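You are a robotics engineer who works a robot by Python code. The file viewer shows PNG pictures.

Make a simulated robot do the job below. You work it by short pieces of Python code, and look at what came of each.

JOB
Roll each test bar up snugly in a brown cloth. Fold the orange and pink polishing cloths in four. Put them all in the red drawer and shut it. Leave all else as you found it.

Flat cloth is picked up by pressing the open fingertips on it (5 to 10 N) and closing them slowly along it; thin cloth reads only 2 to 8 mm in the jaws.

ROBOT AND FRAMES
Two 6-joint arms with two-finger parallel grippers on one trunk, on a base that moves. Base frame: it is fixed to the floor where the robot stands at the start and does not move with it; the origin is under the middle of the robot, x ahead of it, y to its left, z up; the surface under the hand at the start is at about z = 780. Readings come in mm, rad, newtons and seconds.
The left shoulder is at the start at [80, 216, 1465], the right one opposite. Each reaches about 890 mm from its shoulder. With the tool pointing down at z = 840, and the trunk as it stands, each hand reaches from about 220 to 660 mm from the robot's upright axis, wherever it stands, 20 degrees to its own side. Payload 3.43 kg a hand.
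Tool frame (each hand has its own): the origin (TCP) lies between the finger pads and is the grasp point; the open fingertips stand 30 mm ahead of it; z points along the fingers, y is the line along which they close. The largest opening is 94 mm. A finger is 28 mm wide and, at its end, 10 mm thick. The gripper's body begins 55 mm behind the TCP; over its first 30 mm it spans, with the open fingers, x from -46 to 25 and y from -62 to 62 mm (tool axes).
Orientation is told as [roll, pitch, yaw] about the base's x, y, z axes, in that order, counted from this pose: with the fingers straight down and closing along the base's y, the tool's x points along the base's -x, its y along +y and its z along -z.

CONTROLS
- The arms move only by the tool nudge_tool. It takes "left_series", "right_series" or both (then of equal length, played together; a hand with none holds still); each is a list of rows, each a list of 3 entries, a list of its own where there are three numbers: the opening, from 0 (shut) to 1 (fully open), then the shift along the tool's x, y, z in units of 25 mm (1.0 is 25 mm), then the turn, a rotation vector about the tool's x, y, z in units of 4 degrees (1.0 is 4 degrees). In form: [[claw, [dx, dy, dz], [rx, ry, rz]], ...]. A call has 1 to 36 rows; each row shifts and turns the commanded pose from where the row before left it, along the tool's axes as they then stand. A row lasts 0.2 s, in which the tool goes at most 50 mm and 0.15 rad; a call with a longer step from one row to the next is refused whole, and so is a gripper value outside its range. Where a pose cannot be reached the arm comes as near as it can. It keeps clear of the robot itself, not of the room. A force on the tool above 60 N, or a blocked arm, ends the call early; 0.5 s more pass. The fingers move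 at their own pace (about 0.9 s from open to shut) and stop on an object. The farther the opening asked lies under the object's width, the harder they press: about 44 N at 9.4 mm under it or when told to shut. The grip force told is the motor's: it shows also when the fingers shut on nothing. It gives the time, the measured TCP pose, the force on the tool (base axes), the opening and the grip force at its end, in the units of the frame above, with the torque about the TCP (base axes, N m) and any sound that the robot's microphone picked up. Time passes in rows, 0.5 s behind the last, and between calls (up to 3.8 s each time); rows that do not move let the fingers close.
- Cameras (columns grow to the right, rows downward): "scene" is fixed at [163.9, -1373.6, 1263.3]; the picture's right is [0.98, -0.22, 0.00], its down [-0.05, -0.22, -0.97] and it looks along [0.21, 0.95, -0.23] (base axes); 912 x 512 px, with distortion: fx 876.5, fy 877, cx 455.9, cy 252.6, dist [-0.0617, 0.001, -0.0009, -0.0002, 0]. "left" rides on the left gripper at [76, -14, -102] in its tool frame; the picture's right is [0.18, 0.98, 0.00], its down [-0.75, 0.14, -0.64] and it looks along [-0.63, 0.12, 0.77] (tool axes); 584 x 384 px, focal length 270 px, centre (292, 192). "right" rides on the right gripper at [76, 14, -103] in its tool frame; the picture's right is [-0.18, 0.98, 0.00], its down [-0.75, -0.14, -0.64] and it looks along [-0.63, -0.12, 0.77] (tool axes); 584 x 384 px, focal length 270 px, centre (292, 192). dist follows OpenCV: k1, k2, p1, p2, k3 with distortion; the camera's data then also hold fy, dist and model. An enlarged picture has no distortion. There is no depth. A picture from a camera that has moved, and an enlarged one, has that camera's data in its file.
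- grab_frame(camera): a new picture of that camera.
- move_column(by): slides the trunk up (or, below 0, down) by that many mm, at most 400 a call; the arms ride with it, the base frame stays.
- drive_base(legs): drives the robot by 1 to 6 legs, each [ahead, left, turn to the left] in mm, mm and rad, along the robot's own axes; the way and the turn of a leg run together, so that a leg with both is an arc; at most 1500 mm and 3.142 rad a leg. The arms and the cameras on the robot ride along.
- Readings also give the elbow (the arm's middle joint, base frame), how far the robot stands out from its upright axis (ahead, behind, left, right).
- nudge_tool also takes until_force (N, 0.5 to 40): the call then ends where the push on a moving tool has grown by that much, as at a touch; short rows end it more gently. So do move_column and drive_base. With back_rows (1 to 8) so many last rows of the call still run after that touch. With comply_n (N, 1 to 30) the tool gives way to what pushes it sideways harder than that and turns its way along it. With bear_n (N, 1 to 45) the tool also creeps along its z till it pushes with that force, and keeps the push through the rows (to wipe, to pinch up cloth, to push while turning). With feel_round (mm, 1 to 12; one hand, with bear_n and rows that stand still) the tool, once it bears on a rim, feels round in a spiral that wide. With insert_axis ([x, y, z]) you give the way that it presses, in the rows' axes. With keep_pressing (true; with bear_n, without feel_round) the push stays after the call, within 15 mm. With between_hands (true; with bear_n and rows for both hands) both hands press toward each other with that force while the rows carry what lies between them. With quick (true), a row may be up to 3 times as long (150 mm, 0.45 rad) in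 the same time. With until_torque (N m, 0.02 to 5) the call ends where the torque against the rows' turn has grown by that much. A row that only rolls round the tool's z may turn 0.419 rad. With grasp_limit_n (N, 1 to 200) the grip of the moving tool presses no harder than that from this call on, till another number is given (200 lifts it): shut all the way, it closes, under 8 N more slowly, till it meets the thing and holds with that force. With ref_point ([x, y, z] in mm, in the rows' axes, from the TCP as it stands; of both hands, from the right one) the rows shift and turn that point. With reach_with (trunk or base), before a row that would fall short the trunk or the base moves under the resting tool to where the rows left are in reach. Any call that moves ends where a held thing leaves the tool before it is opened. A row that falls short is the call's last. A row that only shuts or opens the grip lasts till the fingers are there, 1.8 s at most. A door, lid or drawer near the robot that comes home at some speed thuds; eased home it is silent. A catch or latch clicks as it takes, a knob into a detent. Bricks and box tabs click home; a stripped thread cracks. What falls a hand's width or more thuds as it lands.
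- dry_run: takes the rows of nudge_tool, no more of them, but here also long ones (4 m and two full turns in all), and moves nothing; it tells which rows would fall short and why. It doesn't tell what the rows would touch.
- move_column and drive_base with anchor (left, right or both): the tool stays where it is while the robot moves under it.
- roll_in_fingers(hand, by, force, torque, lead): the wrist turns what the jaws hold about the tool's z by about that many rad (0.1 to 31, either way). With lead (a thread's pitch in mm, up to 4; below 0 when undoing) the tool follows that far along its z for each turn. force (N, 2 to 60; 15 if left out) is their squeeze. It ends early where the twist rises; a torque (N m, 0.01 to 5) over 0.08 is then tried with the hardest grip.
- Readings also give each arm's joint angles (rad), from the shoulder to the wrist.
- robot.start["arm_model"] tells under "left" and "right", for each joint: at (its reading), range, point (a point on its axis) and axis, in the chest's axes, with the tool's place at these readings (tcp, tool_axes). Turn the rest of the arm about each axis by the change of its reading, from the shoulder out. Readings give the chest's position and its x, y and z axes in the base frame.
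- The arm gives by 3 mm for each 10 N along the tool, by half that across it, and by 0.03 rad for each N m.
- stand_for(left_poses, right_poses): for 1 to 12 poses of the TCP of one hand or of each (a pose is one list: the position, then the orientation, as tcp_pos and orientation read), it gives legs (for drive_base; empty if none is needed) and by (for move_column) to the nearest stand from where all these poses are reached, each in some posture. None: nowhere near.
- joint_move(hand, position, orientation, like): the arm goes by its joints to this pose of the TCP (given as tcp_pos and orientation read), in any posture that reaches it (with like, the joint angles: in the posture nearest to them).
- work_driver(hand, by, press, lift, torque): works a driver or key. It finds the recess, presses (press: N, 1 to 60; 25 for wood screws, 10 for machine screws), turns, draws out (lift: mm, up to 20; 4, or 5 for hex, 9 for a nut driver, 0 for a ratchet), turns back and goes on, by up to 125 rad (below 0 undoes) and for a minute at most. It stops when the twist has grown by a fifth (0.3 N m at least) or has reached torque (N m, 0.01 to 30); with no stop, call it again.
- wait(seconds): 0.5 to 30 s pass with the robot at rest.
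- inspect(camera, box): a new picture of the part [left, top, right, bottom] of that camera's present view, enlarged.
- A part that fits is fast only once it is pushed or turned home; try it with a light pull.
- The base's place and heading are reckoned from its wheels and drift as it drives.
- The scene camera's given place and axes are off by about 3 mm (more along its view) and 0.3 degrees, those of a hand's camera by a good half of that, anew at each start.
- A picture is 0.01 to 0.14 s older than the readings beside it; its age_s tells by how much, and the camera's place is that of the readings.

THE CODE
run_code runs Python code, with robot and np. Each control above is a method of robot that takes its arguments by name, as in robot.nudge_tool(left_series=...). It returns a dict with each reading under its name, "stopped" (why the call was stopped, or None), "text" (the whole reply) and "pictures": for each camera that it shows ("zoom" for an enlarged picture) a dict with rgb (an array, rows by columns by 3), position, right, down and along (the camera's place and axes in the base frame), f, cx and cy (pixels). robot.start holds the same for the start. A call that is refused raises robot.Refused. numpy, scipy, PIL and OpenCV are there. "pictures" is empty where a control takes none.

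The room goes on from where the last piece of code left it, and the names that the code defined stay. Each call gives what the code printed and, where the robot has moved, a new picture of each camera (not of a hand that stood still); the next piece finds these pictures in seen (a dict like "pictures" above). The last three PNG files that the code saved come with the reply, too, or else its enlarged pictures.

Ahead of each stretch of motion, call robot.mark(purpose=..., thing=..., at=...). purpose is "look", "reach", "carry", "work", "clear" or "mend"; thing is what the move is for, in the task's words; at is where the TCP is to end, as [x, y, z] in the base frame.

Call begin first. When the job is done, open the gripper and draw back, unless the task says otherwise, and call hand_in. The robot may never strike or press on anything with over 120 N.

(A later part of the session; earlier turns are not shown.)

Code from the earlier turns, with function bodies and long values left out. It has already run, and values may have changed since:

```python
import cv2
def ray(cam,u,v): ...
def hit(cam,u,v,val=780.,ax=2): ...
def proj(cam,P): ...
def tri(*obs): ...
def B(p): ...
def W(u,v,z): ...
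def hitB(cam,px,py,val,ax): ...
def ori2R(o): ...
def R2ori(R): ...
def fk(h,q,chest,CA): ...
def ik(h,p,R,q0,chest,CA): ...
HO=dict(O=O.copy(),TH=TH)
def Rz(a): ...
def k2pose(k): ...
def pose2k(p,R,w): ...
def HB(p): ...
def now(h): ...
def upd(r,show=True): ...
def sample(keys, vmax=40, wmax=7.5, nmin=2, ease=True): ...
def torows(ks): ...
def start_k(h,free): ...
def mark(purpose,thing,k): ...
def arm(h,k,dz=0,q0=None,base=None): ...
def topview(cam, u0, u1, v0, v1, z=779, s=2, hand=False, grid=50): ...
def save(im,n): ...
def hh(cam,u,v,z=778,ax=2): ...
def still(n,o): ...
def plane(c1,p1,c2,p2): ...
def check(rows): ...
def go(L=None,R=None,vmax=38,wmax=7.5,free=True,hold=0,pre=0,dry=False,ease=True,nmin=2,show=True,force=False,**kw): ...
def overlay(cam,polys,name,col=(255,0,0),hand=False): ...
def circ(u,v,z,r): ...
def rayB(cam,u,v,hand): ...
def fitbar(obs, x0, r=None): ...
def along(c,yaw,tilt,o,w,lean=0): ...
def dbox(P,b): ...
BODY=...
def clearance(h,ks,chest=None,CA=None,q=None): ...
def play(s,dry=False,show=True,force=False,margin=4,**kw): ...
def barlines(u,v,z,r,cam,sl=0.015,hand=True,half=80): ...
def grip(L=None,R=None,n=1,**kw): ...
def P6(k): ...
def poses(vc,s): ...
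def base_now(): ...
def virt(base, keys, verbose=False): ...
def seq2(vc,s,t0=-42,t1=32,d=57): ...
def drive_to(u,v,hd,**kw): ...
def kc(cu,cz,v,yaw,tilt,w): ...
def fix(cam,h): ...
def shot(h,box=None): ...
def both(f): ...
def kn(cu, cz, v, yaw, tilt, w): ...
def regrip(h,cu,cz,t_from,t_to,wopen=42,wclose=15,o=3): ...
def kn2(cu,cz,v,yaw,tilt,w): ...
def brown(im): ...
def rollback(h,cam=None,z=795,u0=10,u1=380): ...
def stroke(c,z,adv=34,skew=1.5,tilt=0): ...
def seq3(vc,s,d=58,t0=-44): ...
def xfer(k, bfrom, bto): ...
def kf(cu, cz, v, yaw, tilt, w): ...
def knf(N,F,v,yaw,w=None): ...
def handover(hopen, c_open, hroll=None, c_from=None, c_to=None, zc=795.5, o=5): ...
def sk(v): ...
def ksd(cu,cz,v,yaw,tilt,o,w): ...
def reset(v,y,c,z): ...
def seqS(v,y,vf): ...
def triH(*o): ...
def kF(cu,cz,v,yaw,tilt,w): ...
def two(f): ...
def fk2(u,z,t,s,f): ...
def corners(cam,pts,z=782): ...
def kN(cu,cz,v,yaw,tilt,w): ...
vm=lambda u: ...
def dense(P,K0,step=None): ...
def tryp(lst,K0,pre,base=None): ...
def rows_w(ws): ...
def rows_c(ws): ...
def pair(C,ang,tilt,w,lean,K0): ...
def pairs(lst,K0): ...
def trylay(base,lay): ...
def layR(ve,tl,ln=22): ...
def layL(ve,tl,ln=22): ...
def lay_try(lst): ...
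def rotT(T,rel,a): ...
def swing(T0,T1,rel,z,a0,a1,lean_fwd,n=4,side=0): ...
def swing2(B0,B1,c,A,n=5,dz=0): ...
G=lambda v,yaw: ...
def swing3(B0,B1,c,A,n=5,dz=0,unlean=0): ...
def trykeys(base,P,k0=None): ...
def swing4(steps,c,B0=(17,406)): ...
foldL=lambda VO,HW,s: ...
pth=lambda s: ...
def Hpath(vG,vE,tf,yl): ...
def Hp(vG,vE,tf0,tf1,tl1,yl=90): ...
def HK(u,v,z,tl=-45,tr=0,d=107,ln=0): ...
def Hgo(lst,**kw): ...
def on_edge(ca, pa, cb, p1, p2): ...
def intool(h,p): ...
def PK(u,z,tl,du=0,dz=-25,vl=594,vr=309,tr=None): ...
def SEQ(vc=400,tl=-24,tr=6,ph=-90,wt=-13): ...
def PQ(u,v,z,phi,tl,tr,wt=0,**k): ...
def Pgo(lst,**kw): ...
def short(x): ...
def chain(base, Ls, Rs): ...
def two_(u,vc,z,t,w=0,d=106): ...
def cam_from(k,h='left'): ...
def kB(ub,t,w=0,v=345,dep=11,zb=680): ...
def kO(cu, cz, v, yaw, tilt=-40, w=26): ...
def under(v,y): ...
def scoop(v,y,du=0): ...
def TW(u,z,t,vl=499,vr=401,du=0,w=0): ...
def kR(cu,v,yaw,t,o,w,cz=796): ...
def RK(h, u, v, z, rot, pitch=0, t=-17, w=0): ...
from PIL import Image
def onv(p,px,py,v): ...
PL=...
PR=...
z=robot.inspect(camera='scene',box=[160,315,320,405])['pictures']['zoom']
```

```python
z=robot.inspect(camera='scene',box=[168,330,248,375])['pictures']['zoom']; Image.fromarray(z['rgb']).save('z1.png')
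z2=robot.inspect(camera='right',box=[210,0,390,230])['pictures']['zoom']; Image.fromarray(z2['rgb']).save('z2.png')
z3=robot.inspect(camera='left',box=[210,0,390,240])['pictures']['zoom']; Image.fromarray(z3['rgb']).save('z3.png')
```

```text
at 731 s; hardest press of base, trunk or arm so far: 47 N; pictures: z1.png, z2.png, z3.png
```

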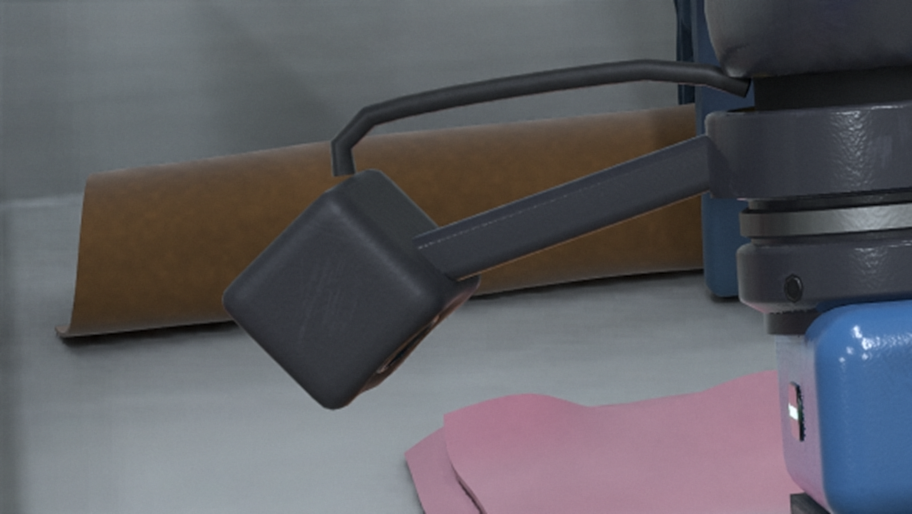

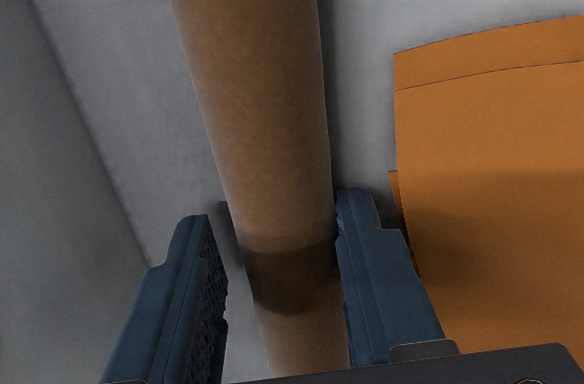

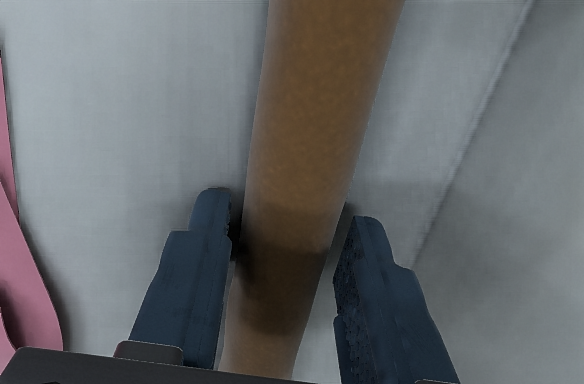

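```python
PL=[[-141,589,684,0,0,17,42],[-138,550,735,-30,0,6,55],[-122,385,720,-90,-5,-24,80]]
PR=[[-141,150,684,0,0,-17,42],[-143,158,715,0,0,-14,44],[-150,160,745,0,-3,-8,44]]
robot.mark(purpose='look',thing='orange polishing cloth',at=[float(x) for x in k2pose(PL[-1])[0]])
s=go(L=PL,R=PR,vmax=[16,35,40],dry=True)
```

```text
left clearance [(36.7, ('body', 'sideL'), 0), (52.2, ('cam', 'panel'), 0), (61.8, ('body', 'bench'), 19)] ikerr 0.0 q_end [-0.19, 0.01, 0.0, 1.58, 0.4, -1.42, -1.39]
right clearance [(32.6, ('body', 'sideR'), 0), (52.9, ('cam', 'panel'), 0), (73.5, ('wrist', 'sideR'), 0)] ikerr 0.0 q_end [-0.23, -0.05, 0.0, 1.77, -0.15, -1.7, 0.2]
rows 20 reach ok
at 731 s; hardest press of base, trunk or arm so far: 47 N; pictures: scene
```

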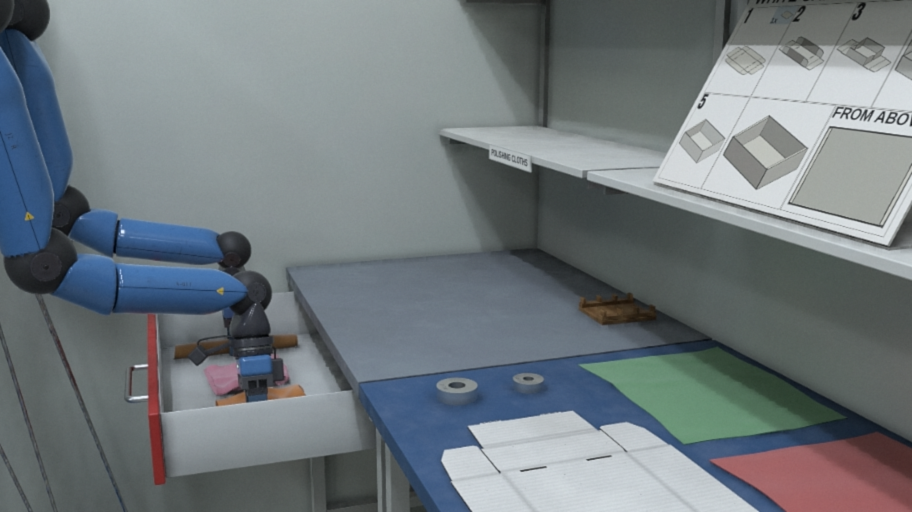

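```python
r=go(L=PL,R=PR,vmax=[16,35,40])
z=robot.inspect(camera='scene',box=[160,325,330,420])['pictures']['zoom']; Image.fromarray(z['rgb']).save('z1.png')
for c in ('left','right'):
    p=robot.grab_frame(camera=c)['pictures'][c]; Image.fromarray(p['rgb']).resize((1168,768),Image.LANCZOS).save(f'g_{c}.png')
```

```text
t 735.5 stopped: None chest z 1328.5
  left [-121.9  384.6  719.9  -89.8   -5.   -23.7   79.2] F [0.9 3.4 1.7] grip 0.0
  right [-150.   159.7  744.9    0.1   -3.    -8.2   43.2] F [-2.1 -0.4  0.1] grip 0.1
at 735 s; hardest press of base, trunk or arm so far: 47 N; pictures: scene, right, left, z1.png, g_left.png, g_right.png
```

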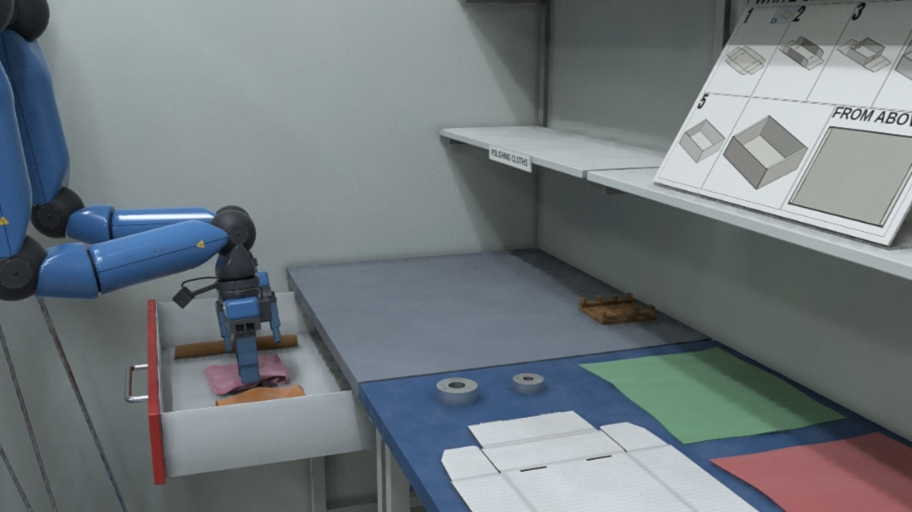

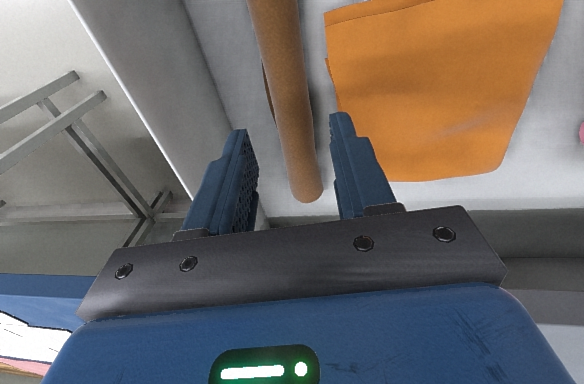

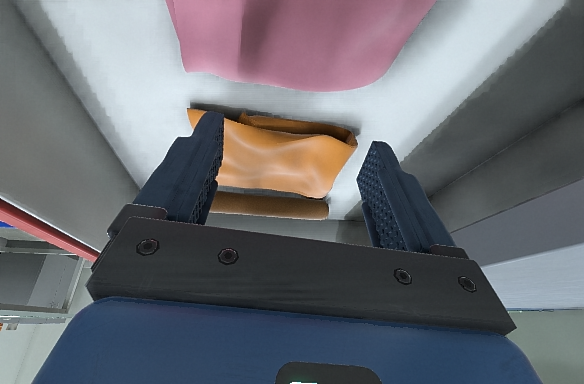

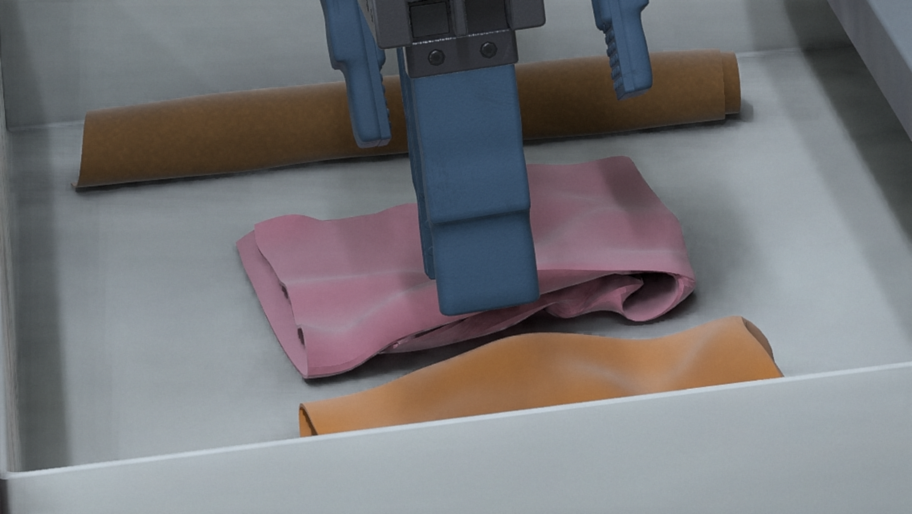

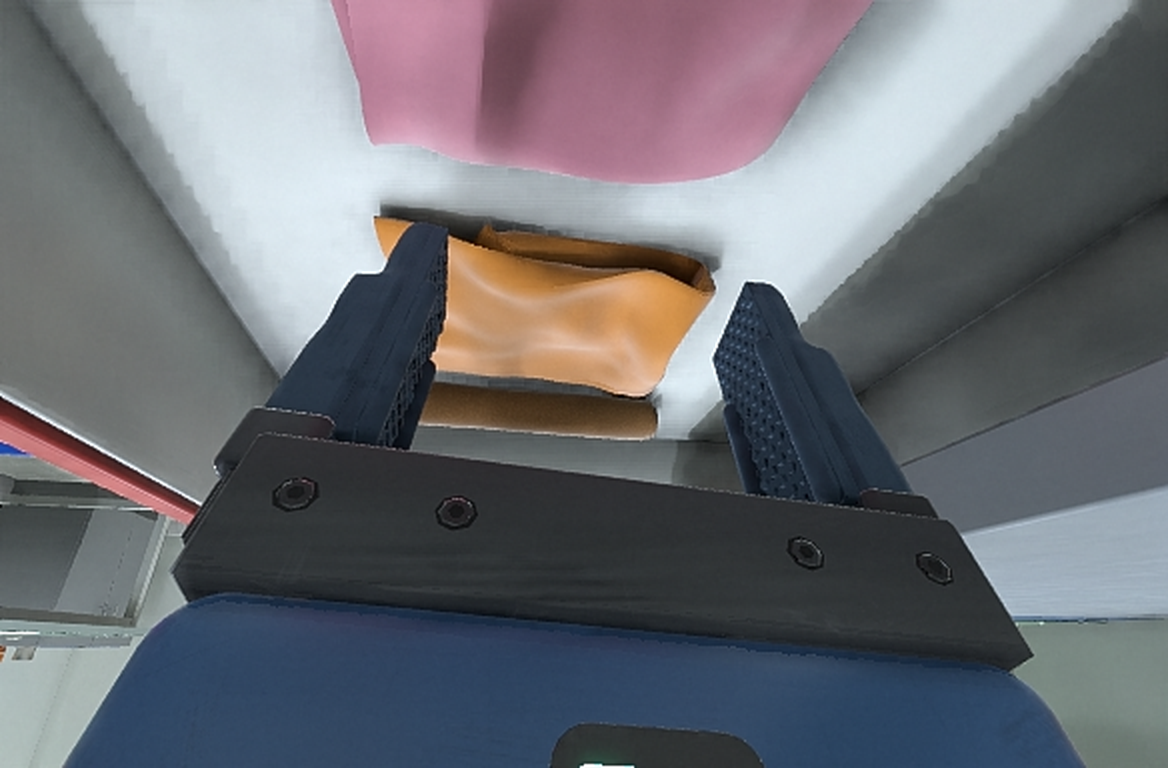

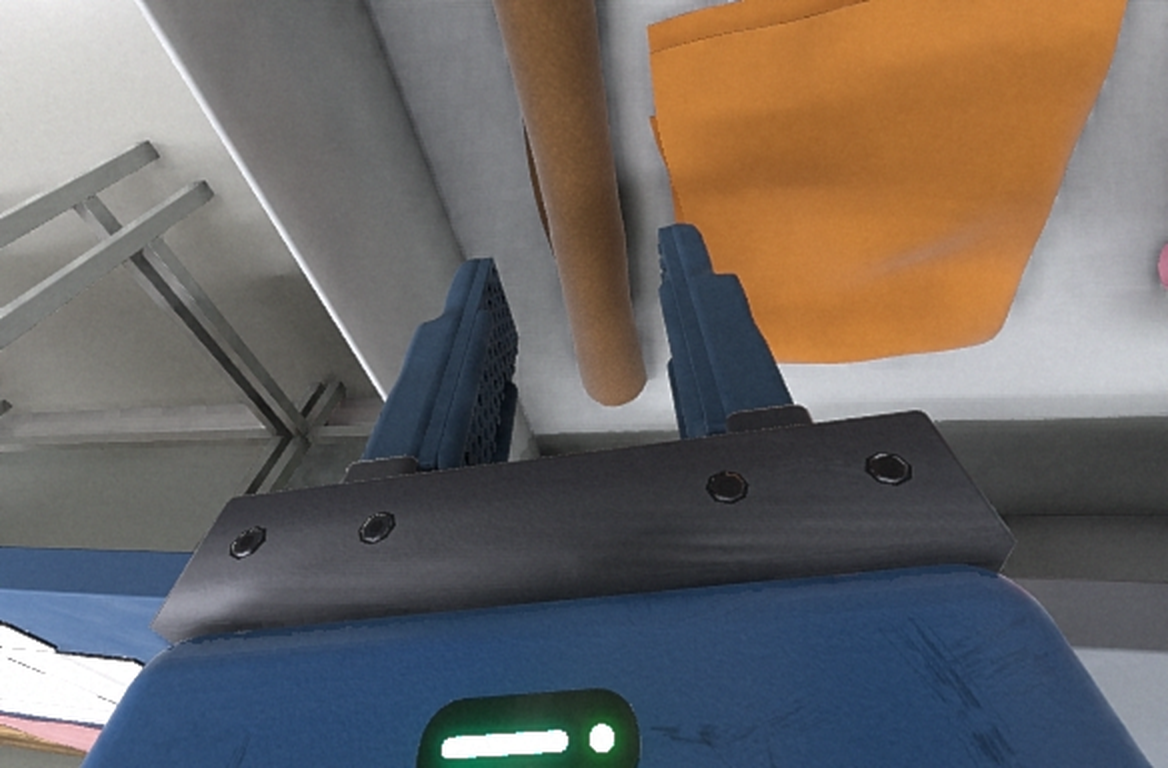

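```python
zl=shot('left',[180,85,370,210]); Image.fromarray(zl['rgb']).resize((1168,768),Image.LANCZOS).save('z1.png')
zl2=shot('left',[222,100,302,152]); Image.fromarray(zl2['rgb']).resize((1168,768),Image.LANCZOS).save('z2.png')
zr=shot('right',[300,0,584,190]); Image.fromarray(zr['rgb']).resize((1168,768),Image.LANCZOS).save('z3.png')
print(zl['rgb'].shape,zl2['rgb'].shape,zr['rgb'].shape)
```

```text
(384, 584, 3) (384, 584, 3) (384, 584, 3)
at 735 s; hardest press of base, trunk or arm so far: 47 N; pictures: z1.png, z2.png, z3.png
```

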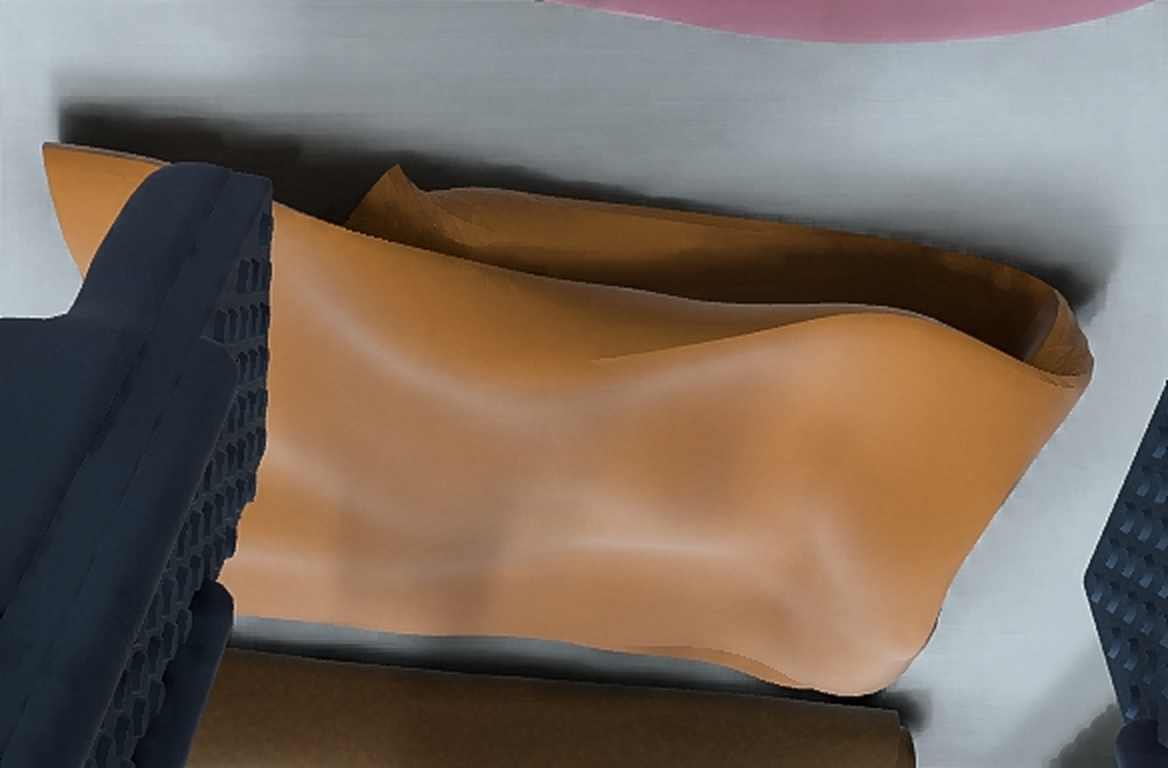

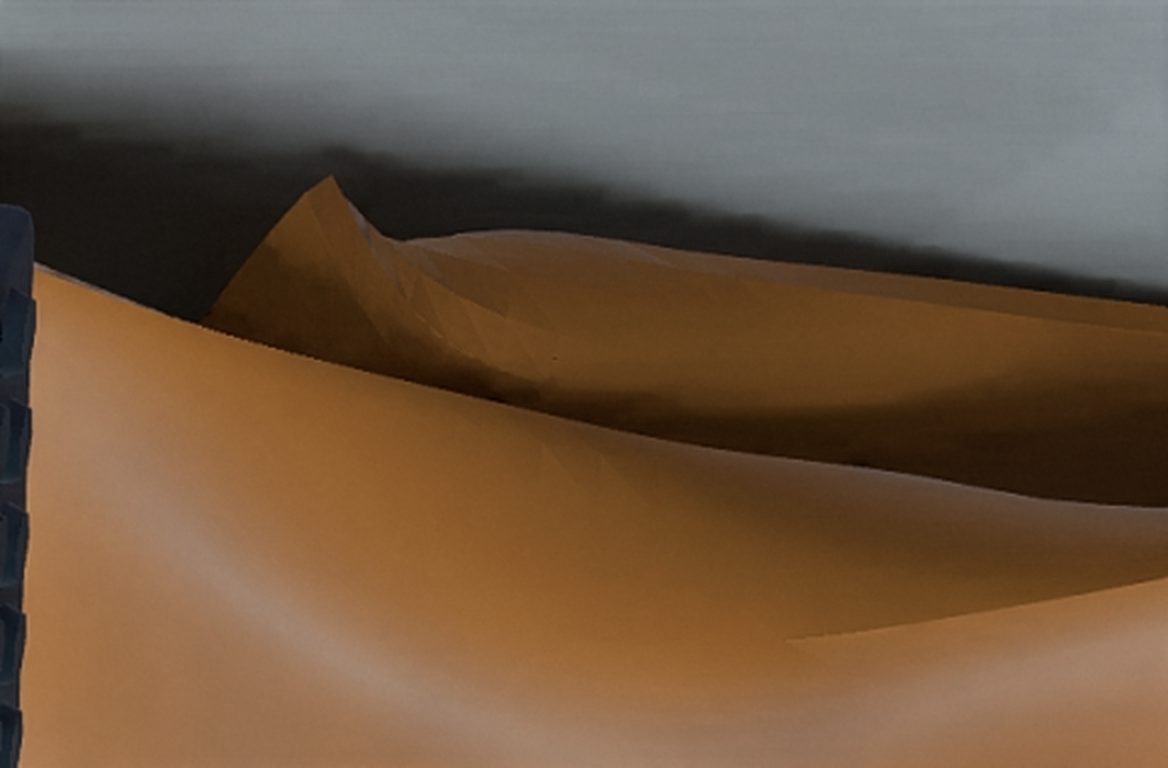

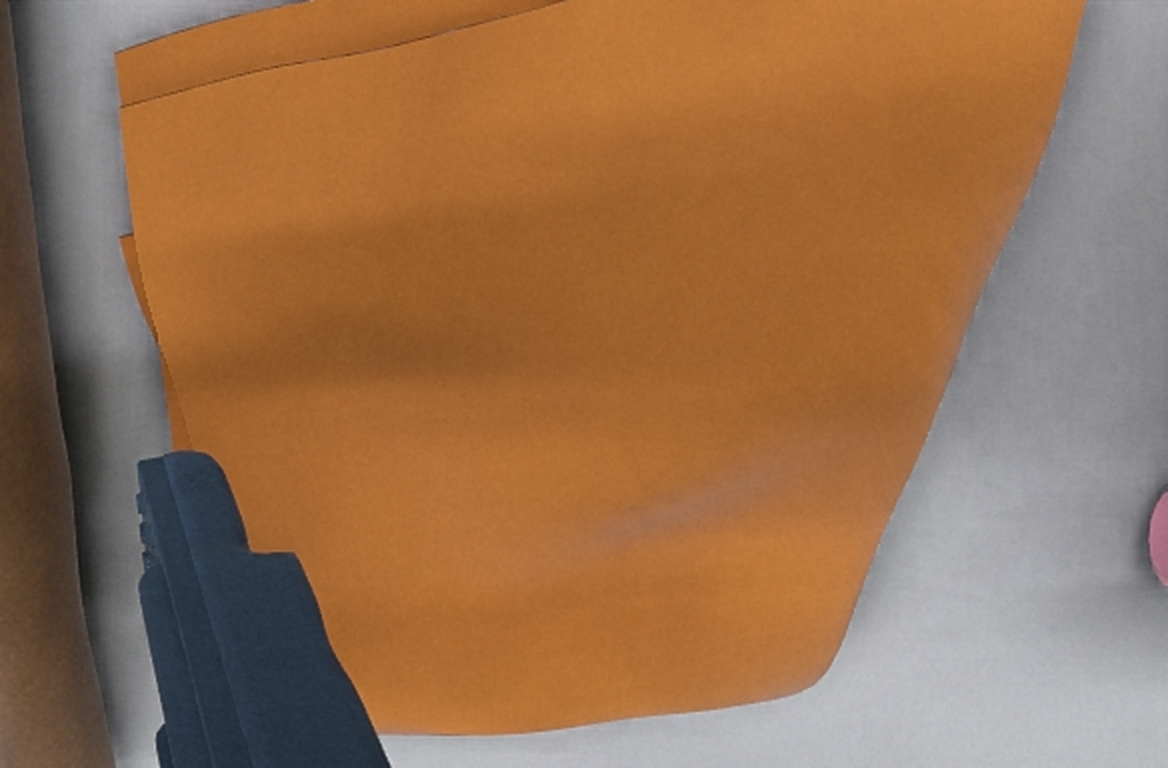

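```python
def L_(x,y,z): return np.round(hh(zl,x/2,y/2,z),1)
def R_(x,y,z): return np.round(hh(zr,x/2,y/2,z),1)
print('top hem tube corner',L_(43,145,648),L_(43,145,655))
print('bottom corner',L_(398,165,644),L_(398,165,650),L_(398,165,660))
print('bottom tube',[L_(x,y,645) for x,y in [(480,188),(700,210),(900,238),(1030,272)]])
print('spine end',[L_(x,y,z) for x,y,z in [(1060,290,648),(1092,370,660),(1080,388,665),(880,310,672),(700,302,660),(450,255,660)]])
print('spine open end',L_(860,695,660),L_(935,625,645))
print('R: corners',R_(115,52,644),R_(121,107,647),R_(120,237,642),R_(172,450,642),R_(390,735,652),R_(820,682,655),R_(1085,0,650))
zs=shot('scene',[160,325,330,420])
for n,x,y in [('hem corner top',300,404),('hump',530,332),('dip',650,339),('spine top',738,316),('spine',775,360)]:
    print(n,onv(zs,x,y,315))
a=topview(shot('left'),-260,20,110,400,z=648,s=3,hand=True); b=topview(shot('right'),-260,20,110,400,z=648,s=3,hand=True)
Image.fromarray(np.hstack([a,b])).save('t.png')
```

```text
top hem tube corner [-199.   322.1  648. ] [-196.9  330.2  655. ]
bottom corner [-152.1  323.4  644. ] [-152.   330.1  650. ] [-151.8  341.3  660. ]
bottom tube [array([-140.4,  322.1,  645. ]), array([-108.8,  323.9,  645. ]), array([-78.5, 323.9, 645. ]), array([-56.6, 320.4, 645. ])]
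spine end [array([-52.3, 320.8, 648. ]), array([-47.2, 317.9, 660. ]), array([-50.5, 319.8, 665. ]), array([-88.4, 340.2, 672. ]), array([-108.5,  322. ,  660. ]), array([-144. ,  325.1,  660. ])]
spine open end [-46.5 197.7 660. ] [-31.  204.5 645. ]
R: corners [-191.2  176.4  644. ] [-183.2  176.8  647. ] [-159.9  174.   642. ] [-113.4  181.   642. ] [-33.3 230.9 652. ] [-46.2 322.7 655. ] [-175.6  322.6  650. ]
hem corner top [-195.7  315.   649.7]
hump [-119.   315.   665.5]
dip [-79.  315.  657.8]
spine top [-48.7 315.  662.3]
spine [-36.6 315.  644.5]
at 735 s; hardest press of base, trunk or arm so far: 47 N; pictures: t.png
```

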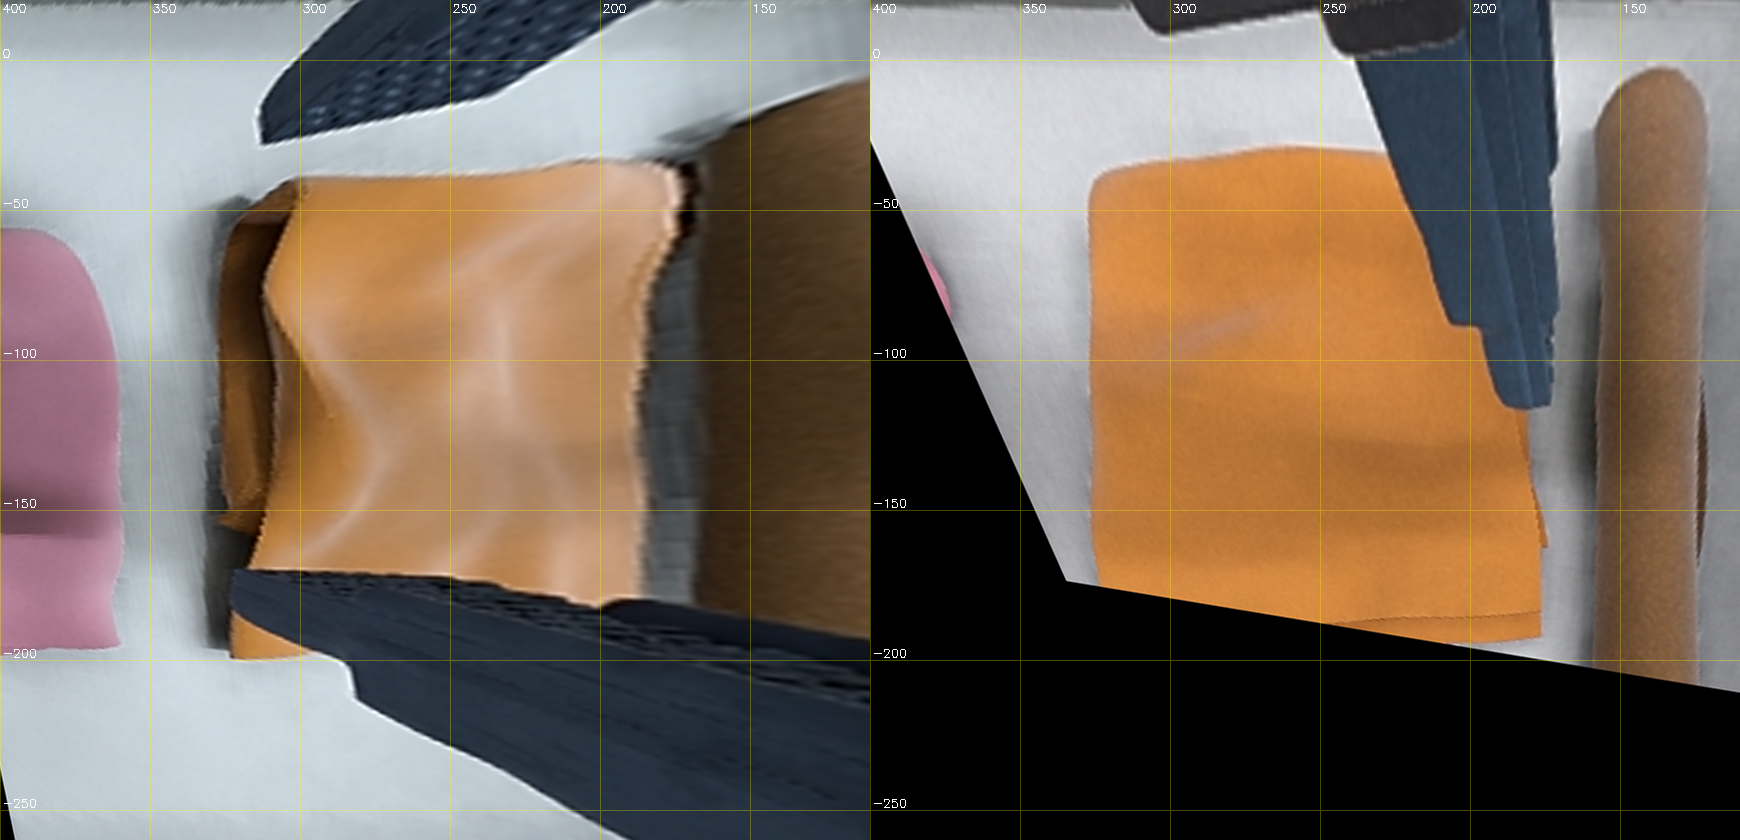

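```python
for z_ in (641,645,650):
    print(z_,[np.round(hh(zl2,x/2,y/2,z_),1) for x,y in [(332,176),(290,215),(250,262),(205,322),(385,236),(440,235)]])
print(np.round(HB(zl2['position']),0))
g=cv2.cvtColor(np.ascontiguousarray(zr['rgb']),cv2.COLOR_RGB2GRAY).astype(float)
t=topview(zr,-210,-20,160,340,z=648,s=4,hand=True,grid=0); g=cv2.GaussianBlur(t[...,0].astype('f4'),(0,0),2)
m=(t[...,0].astype(int)-t[...,2])>60; lo,hi=np.percentile(g[m],[1,99.5]); e=np.clip((g-lo)/(hi-lo),0,1)*255
e=np.stack([e]*3,-1).astype('u1').copy()
for u in range(-200,-20,20): cv2.line(e,(0,int((-20-u)*4)),(25,int((-20-u)*4)),(255,0,0),1); cv2.putText(e,str(u),(26,int((-20-u)*4)+4),0,0.45,(255,0,0),1)
for v in range(180,340,20): cv2.putText(e,str(v),(int((340-v)*4)-12,14),0,0.45,(255,0,0),1)
Image.fromarray(e).save('t.png')
```

```text
641 [array([-152.1,  320.1,  641. ]), array([-154.5,  316.2,  641. ]), array([-156.7,  311.5,  641. ]), array([-159.3,  305.3,  641. ]), array([-148.7,  315.5,  641. ]), array([-145.4,  316.2,  641. ])]
645 [array([-152.1,  324.6,  645. ]), array([-154.3,  320.8,  645. ]), array([-156.5,  316.1,  645. ]), array([-159.1,  310.1,  645. ]), array([-148.7,  320.1,  645. ]), array([-145.5,  320.8,  645. ])]
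650 [array([-152. ,  330.2,  650. ]), array([-154.2,  326.5,  650. ]), array([-156.3,  322. ,  650. ]), array([-158.8,  316.2,  650. ]), array([-148.7,  325.8,  650. ]), array([-145.6,  326.6,  650. ])]
[-150.  507.  808.]
at 735 s; hardest press of base, trunk or arm so far: 47 N; pictures: t.png
```

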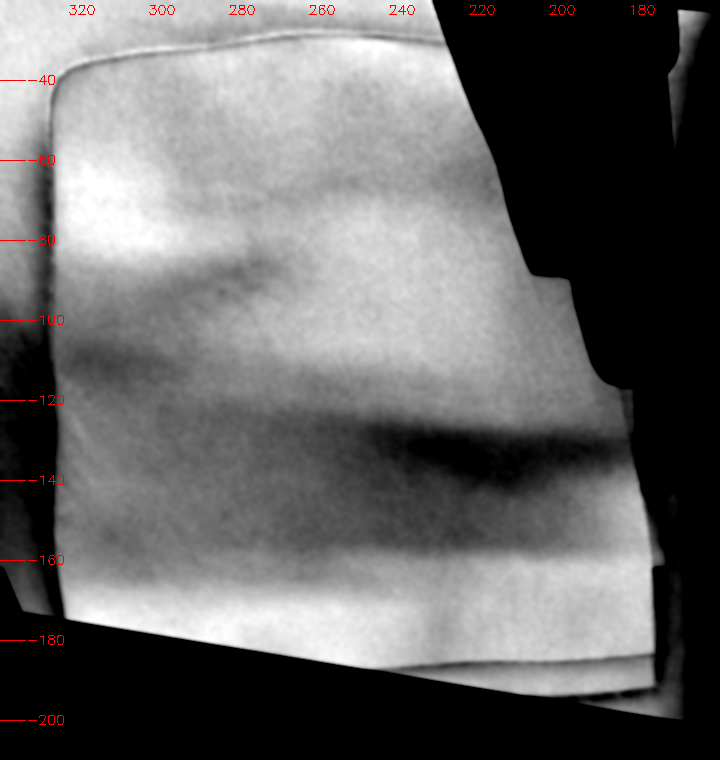

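```python
def kS(ue,ze,t,v=250,w=84):
    # by the near (lowest) edge of the fingertips, yaw 0
    a=np.radians(-t); return [ue+14*np.cos(a),v,ze+14*np.sin(a)-1.0,0,t,0,w]
P1=[[-120,215,725,0,-18,-2,70],kS(-63,682,-28),kS(-61,646.5,-28)]
P2=[kS(-41,646.5,-29)]
P3=[kS(-21,646.5,-32)]
s=go(R=P1+P2+P3,vmax=[35,35,14,8,8],dry=True)
print(BODY)
print([np.round(k,1) for k in P1+P2+P3])
```

```text
right clearance [(8.2, ('body', 'bench'), 13), (34.3, ('wrist', 'bench'), 13), (62.4, ('cam', 'floor'), 13)] ikerr 0.0 q_end [-0.35, 0.15, 0.0, 1.15, -0.27, -0.78, 0.5]
rows 14 reach ok
[[ -46.  -62.  -55.]
 [ -46.  -62.  -85.]
 [ -46.    0.  -55.]
 [ -46.    0.  -85.]
 [ -46.   62.  -55.]
 [ -46.   62.  -85.]
 [  25.  -62.  -55.]
 [  25.  -62.  -85.]
 [  25.    0.  -55.]
 [  25.    0.  -85.]
 [  25.   62.  -55.]
 [  25.   62.  -85.]
 [ -46.  -40. -125.]
 [ -46.   40. -125.]
 [  30.  -40. -125.]
 [  30.   40. -125.]]
[array([-120,  215,  725,    0,  -18,   -2,   70]), array([-50.6, 250. , 687.6,   0. , -28. ,   0. ,  84. ]), array([-48.6, 250. , 652.1,   0. , -28. ,   0. ,  84. ]), array([-28.8, 250. , 652.3,   0. , -29. ,   0. ,  84. ]), array([ -9.1, 250. , 652.9,   0. , -32. ,   0. ,  84. ])]
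at 735 s; hardest press of base, trunk or arm so far: 47 N; pictures: scene
```

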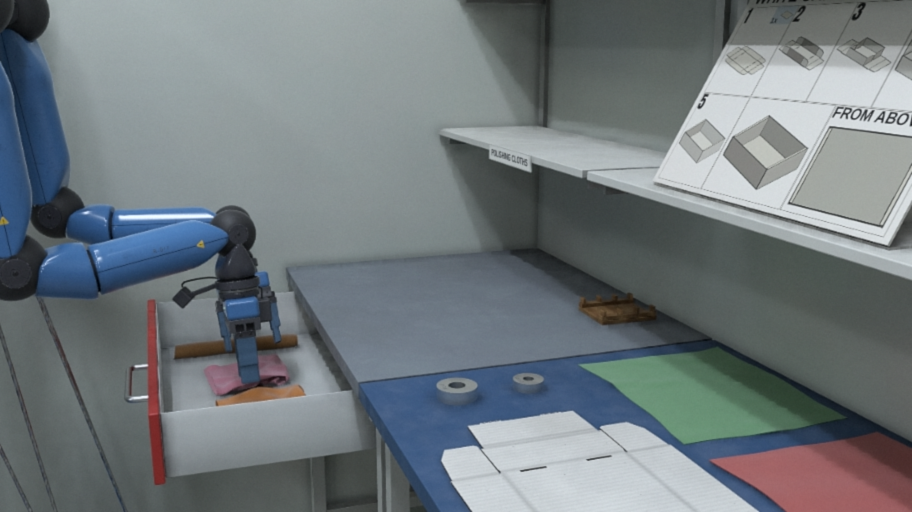

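```python
P2=[kS(-41,646.5,-30)]
mark('mend','orange polishing cloth',kS(-21,646.5,-34))
r=go(R=P1,vmax=[35,35,14],show=False)
zl0=shot('left',[180,85,370,210])
r=go(R=P2,vmax=6,free=False)
zl=shot('left',[180,85,370,210]); Image.fromarray(np.vstack([zl0['rgb'],zl['rgb']])).resize((876,1152),Image.LANCZOS).save('z1.png')
p=shot('right'); Image.fromarray(p['rgb']).resize((1168,768),Image.LANCZOS).save('g_right.png')
```

```text
t 738.9 stopped: None chest z 1328.5
  left [-122.   384.5  719.8  -89.7   -5.   -23.7   79.2] F [0.7 3.2 0.7] grip 0.0
  right [-28.7 250.  653.3  -0.2 -30.3   0.   83. ] F [-1.5  0.4  1.7] grip 0.1
at 739 s; hardest press of base, trunk or arm so far: 47 N; pictures: scene, right, z1.png, g_right.png
```

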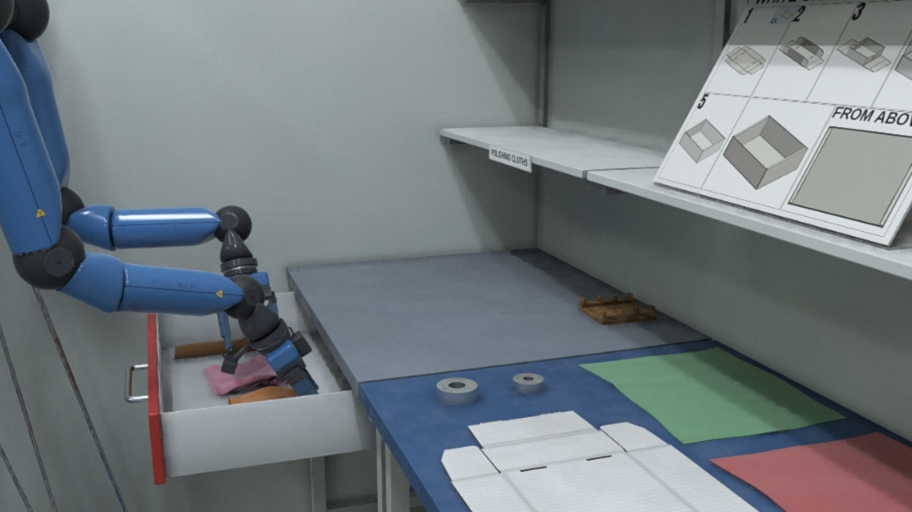

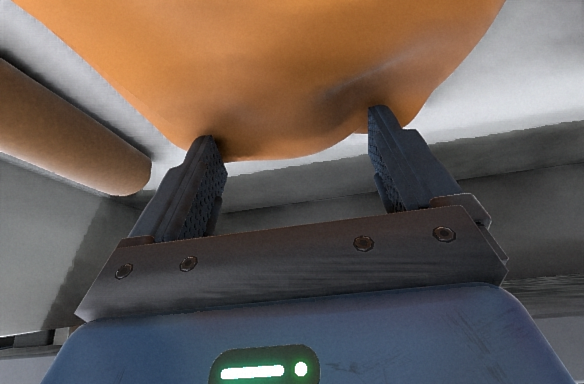

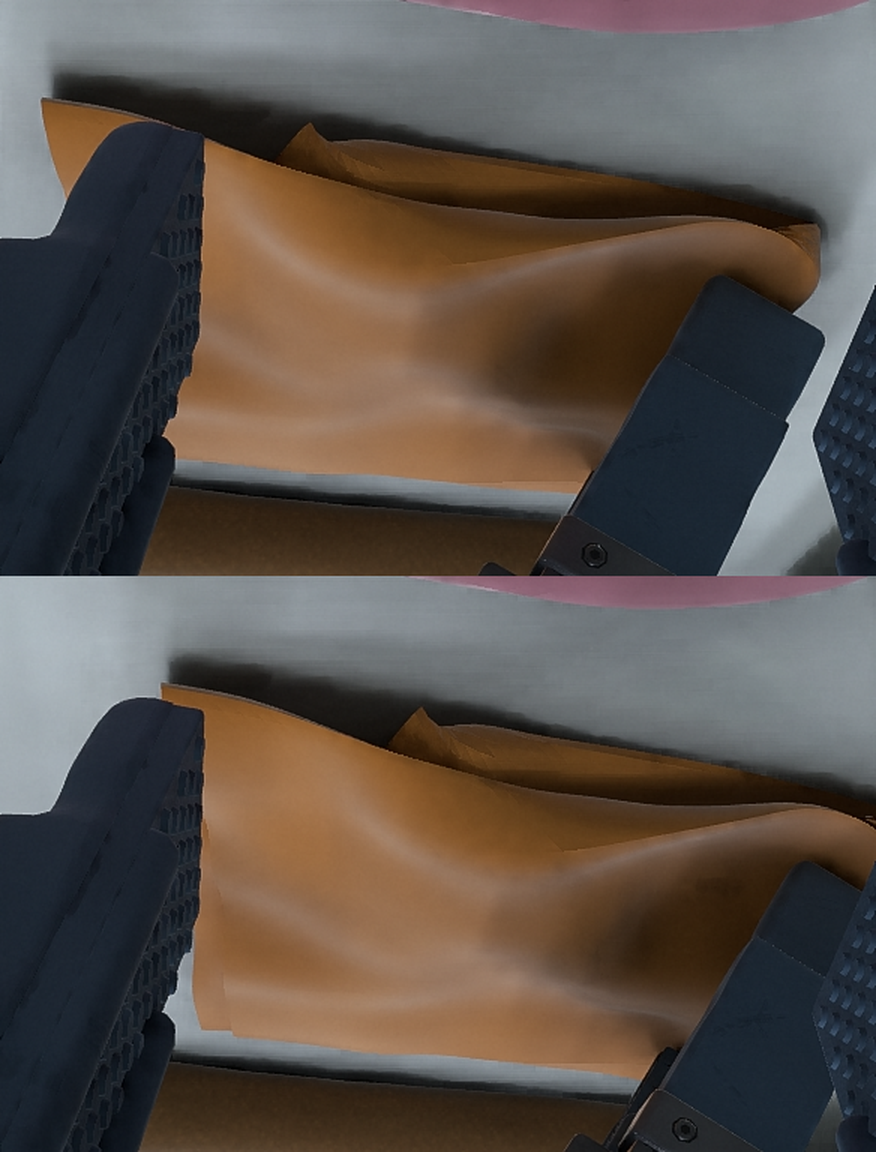

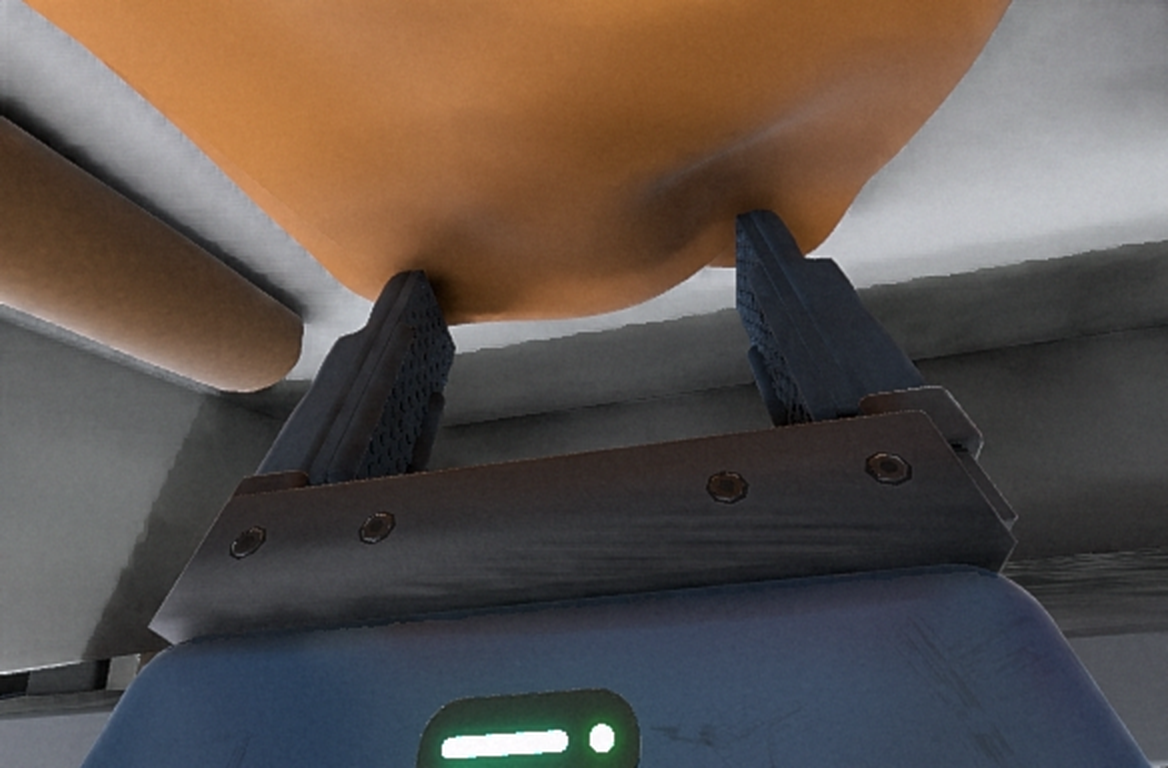

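```python
P=[[-46,250,682,0,-29,0,76],[-125,246,692,0,-12,0,52],[-163,244,668,0,0,0,42]]
mark('mend','orange polishing cloth',[-163,244,641,0,0,0,42])
r=go(R=P,vmax=[22,36,30])
zl=shot('left',[180,85,385,220]); Image.fromarray(zl['rgb']).resize((1168,768),Image.LANCZOS).save('z1.png')
p=shot('right'); Image.fromarray(p['rgb']).resize((1168,768),Image.LANCZOS).save('g_right.png')
Image.fromarray(topview(p,-230,-60,140,360,z=643,s=4,hand=True,grid=20)).save('t.png')
```

```text
t 741.6 stopped: None chest z 1328.5
  left [-122.   384.4  719.9  -89.7   -5.   -23.7   79.2] F [0.6 3.2 0.7] grip 0.0
  right [-163.   243.4  668.4    0.1    0.1   -0.    41. ] F [ 1.1  1.  -0.5] grip 0.0
at 742 s; hardest press of base, trunk or arm so far: 47 N; pictures: scene, right, z1.png, g_right.png, t.png
```

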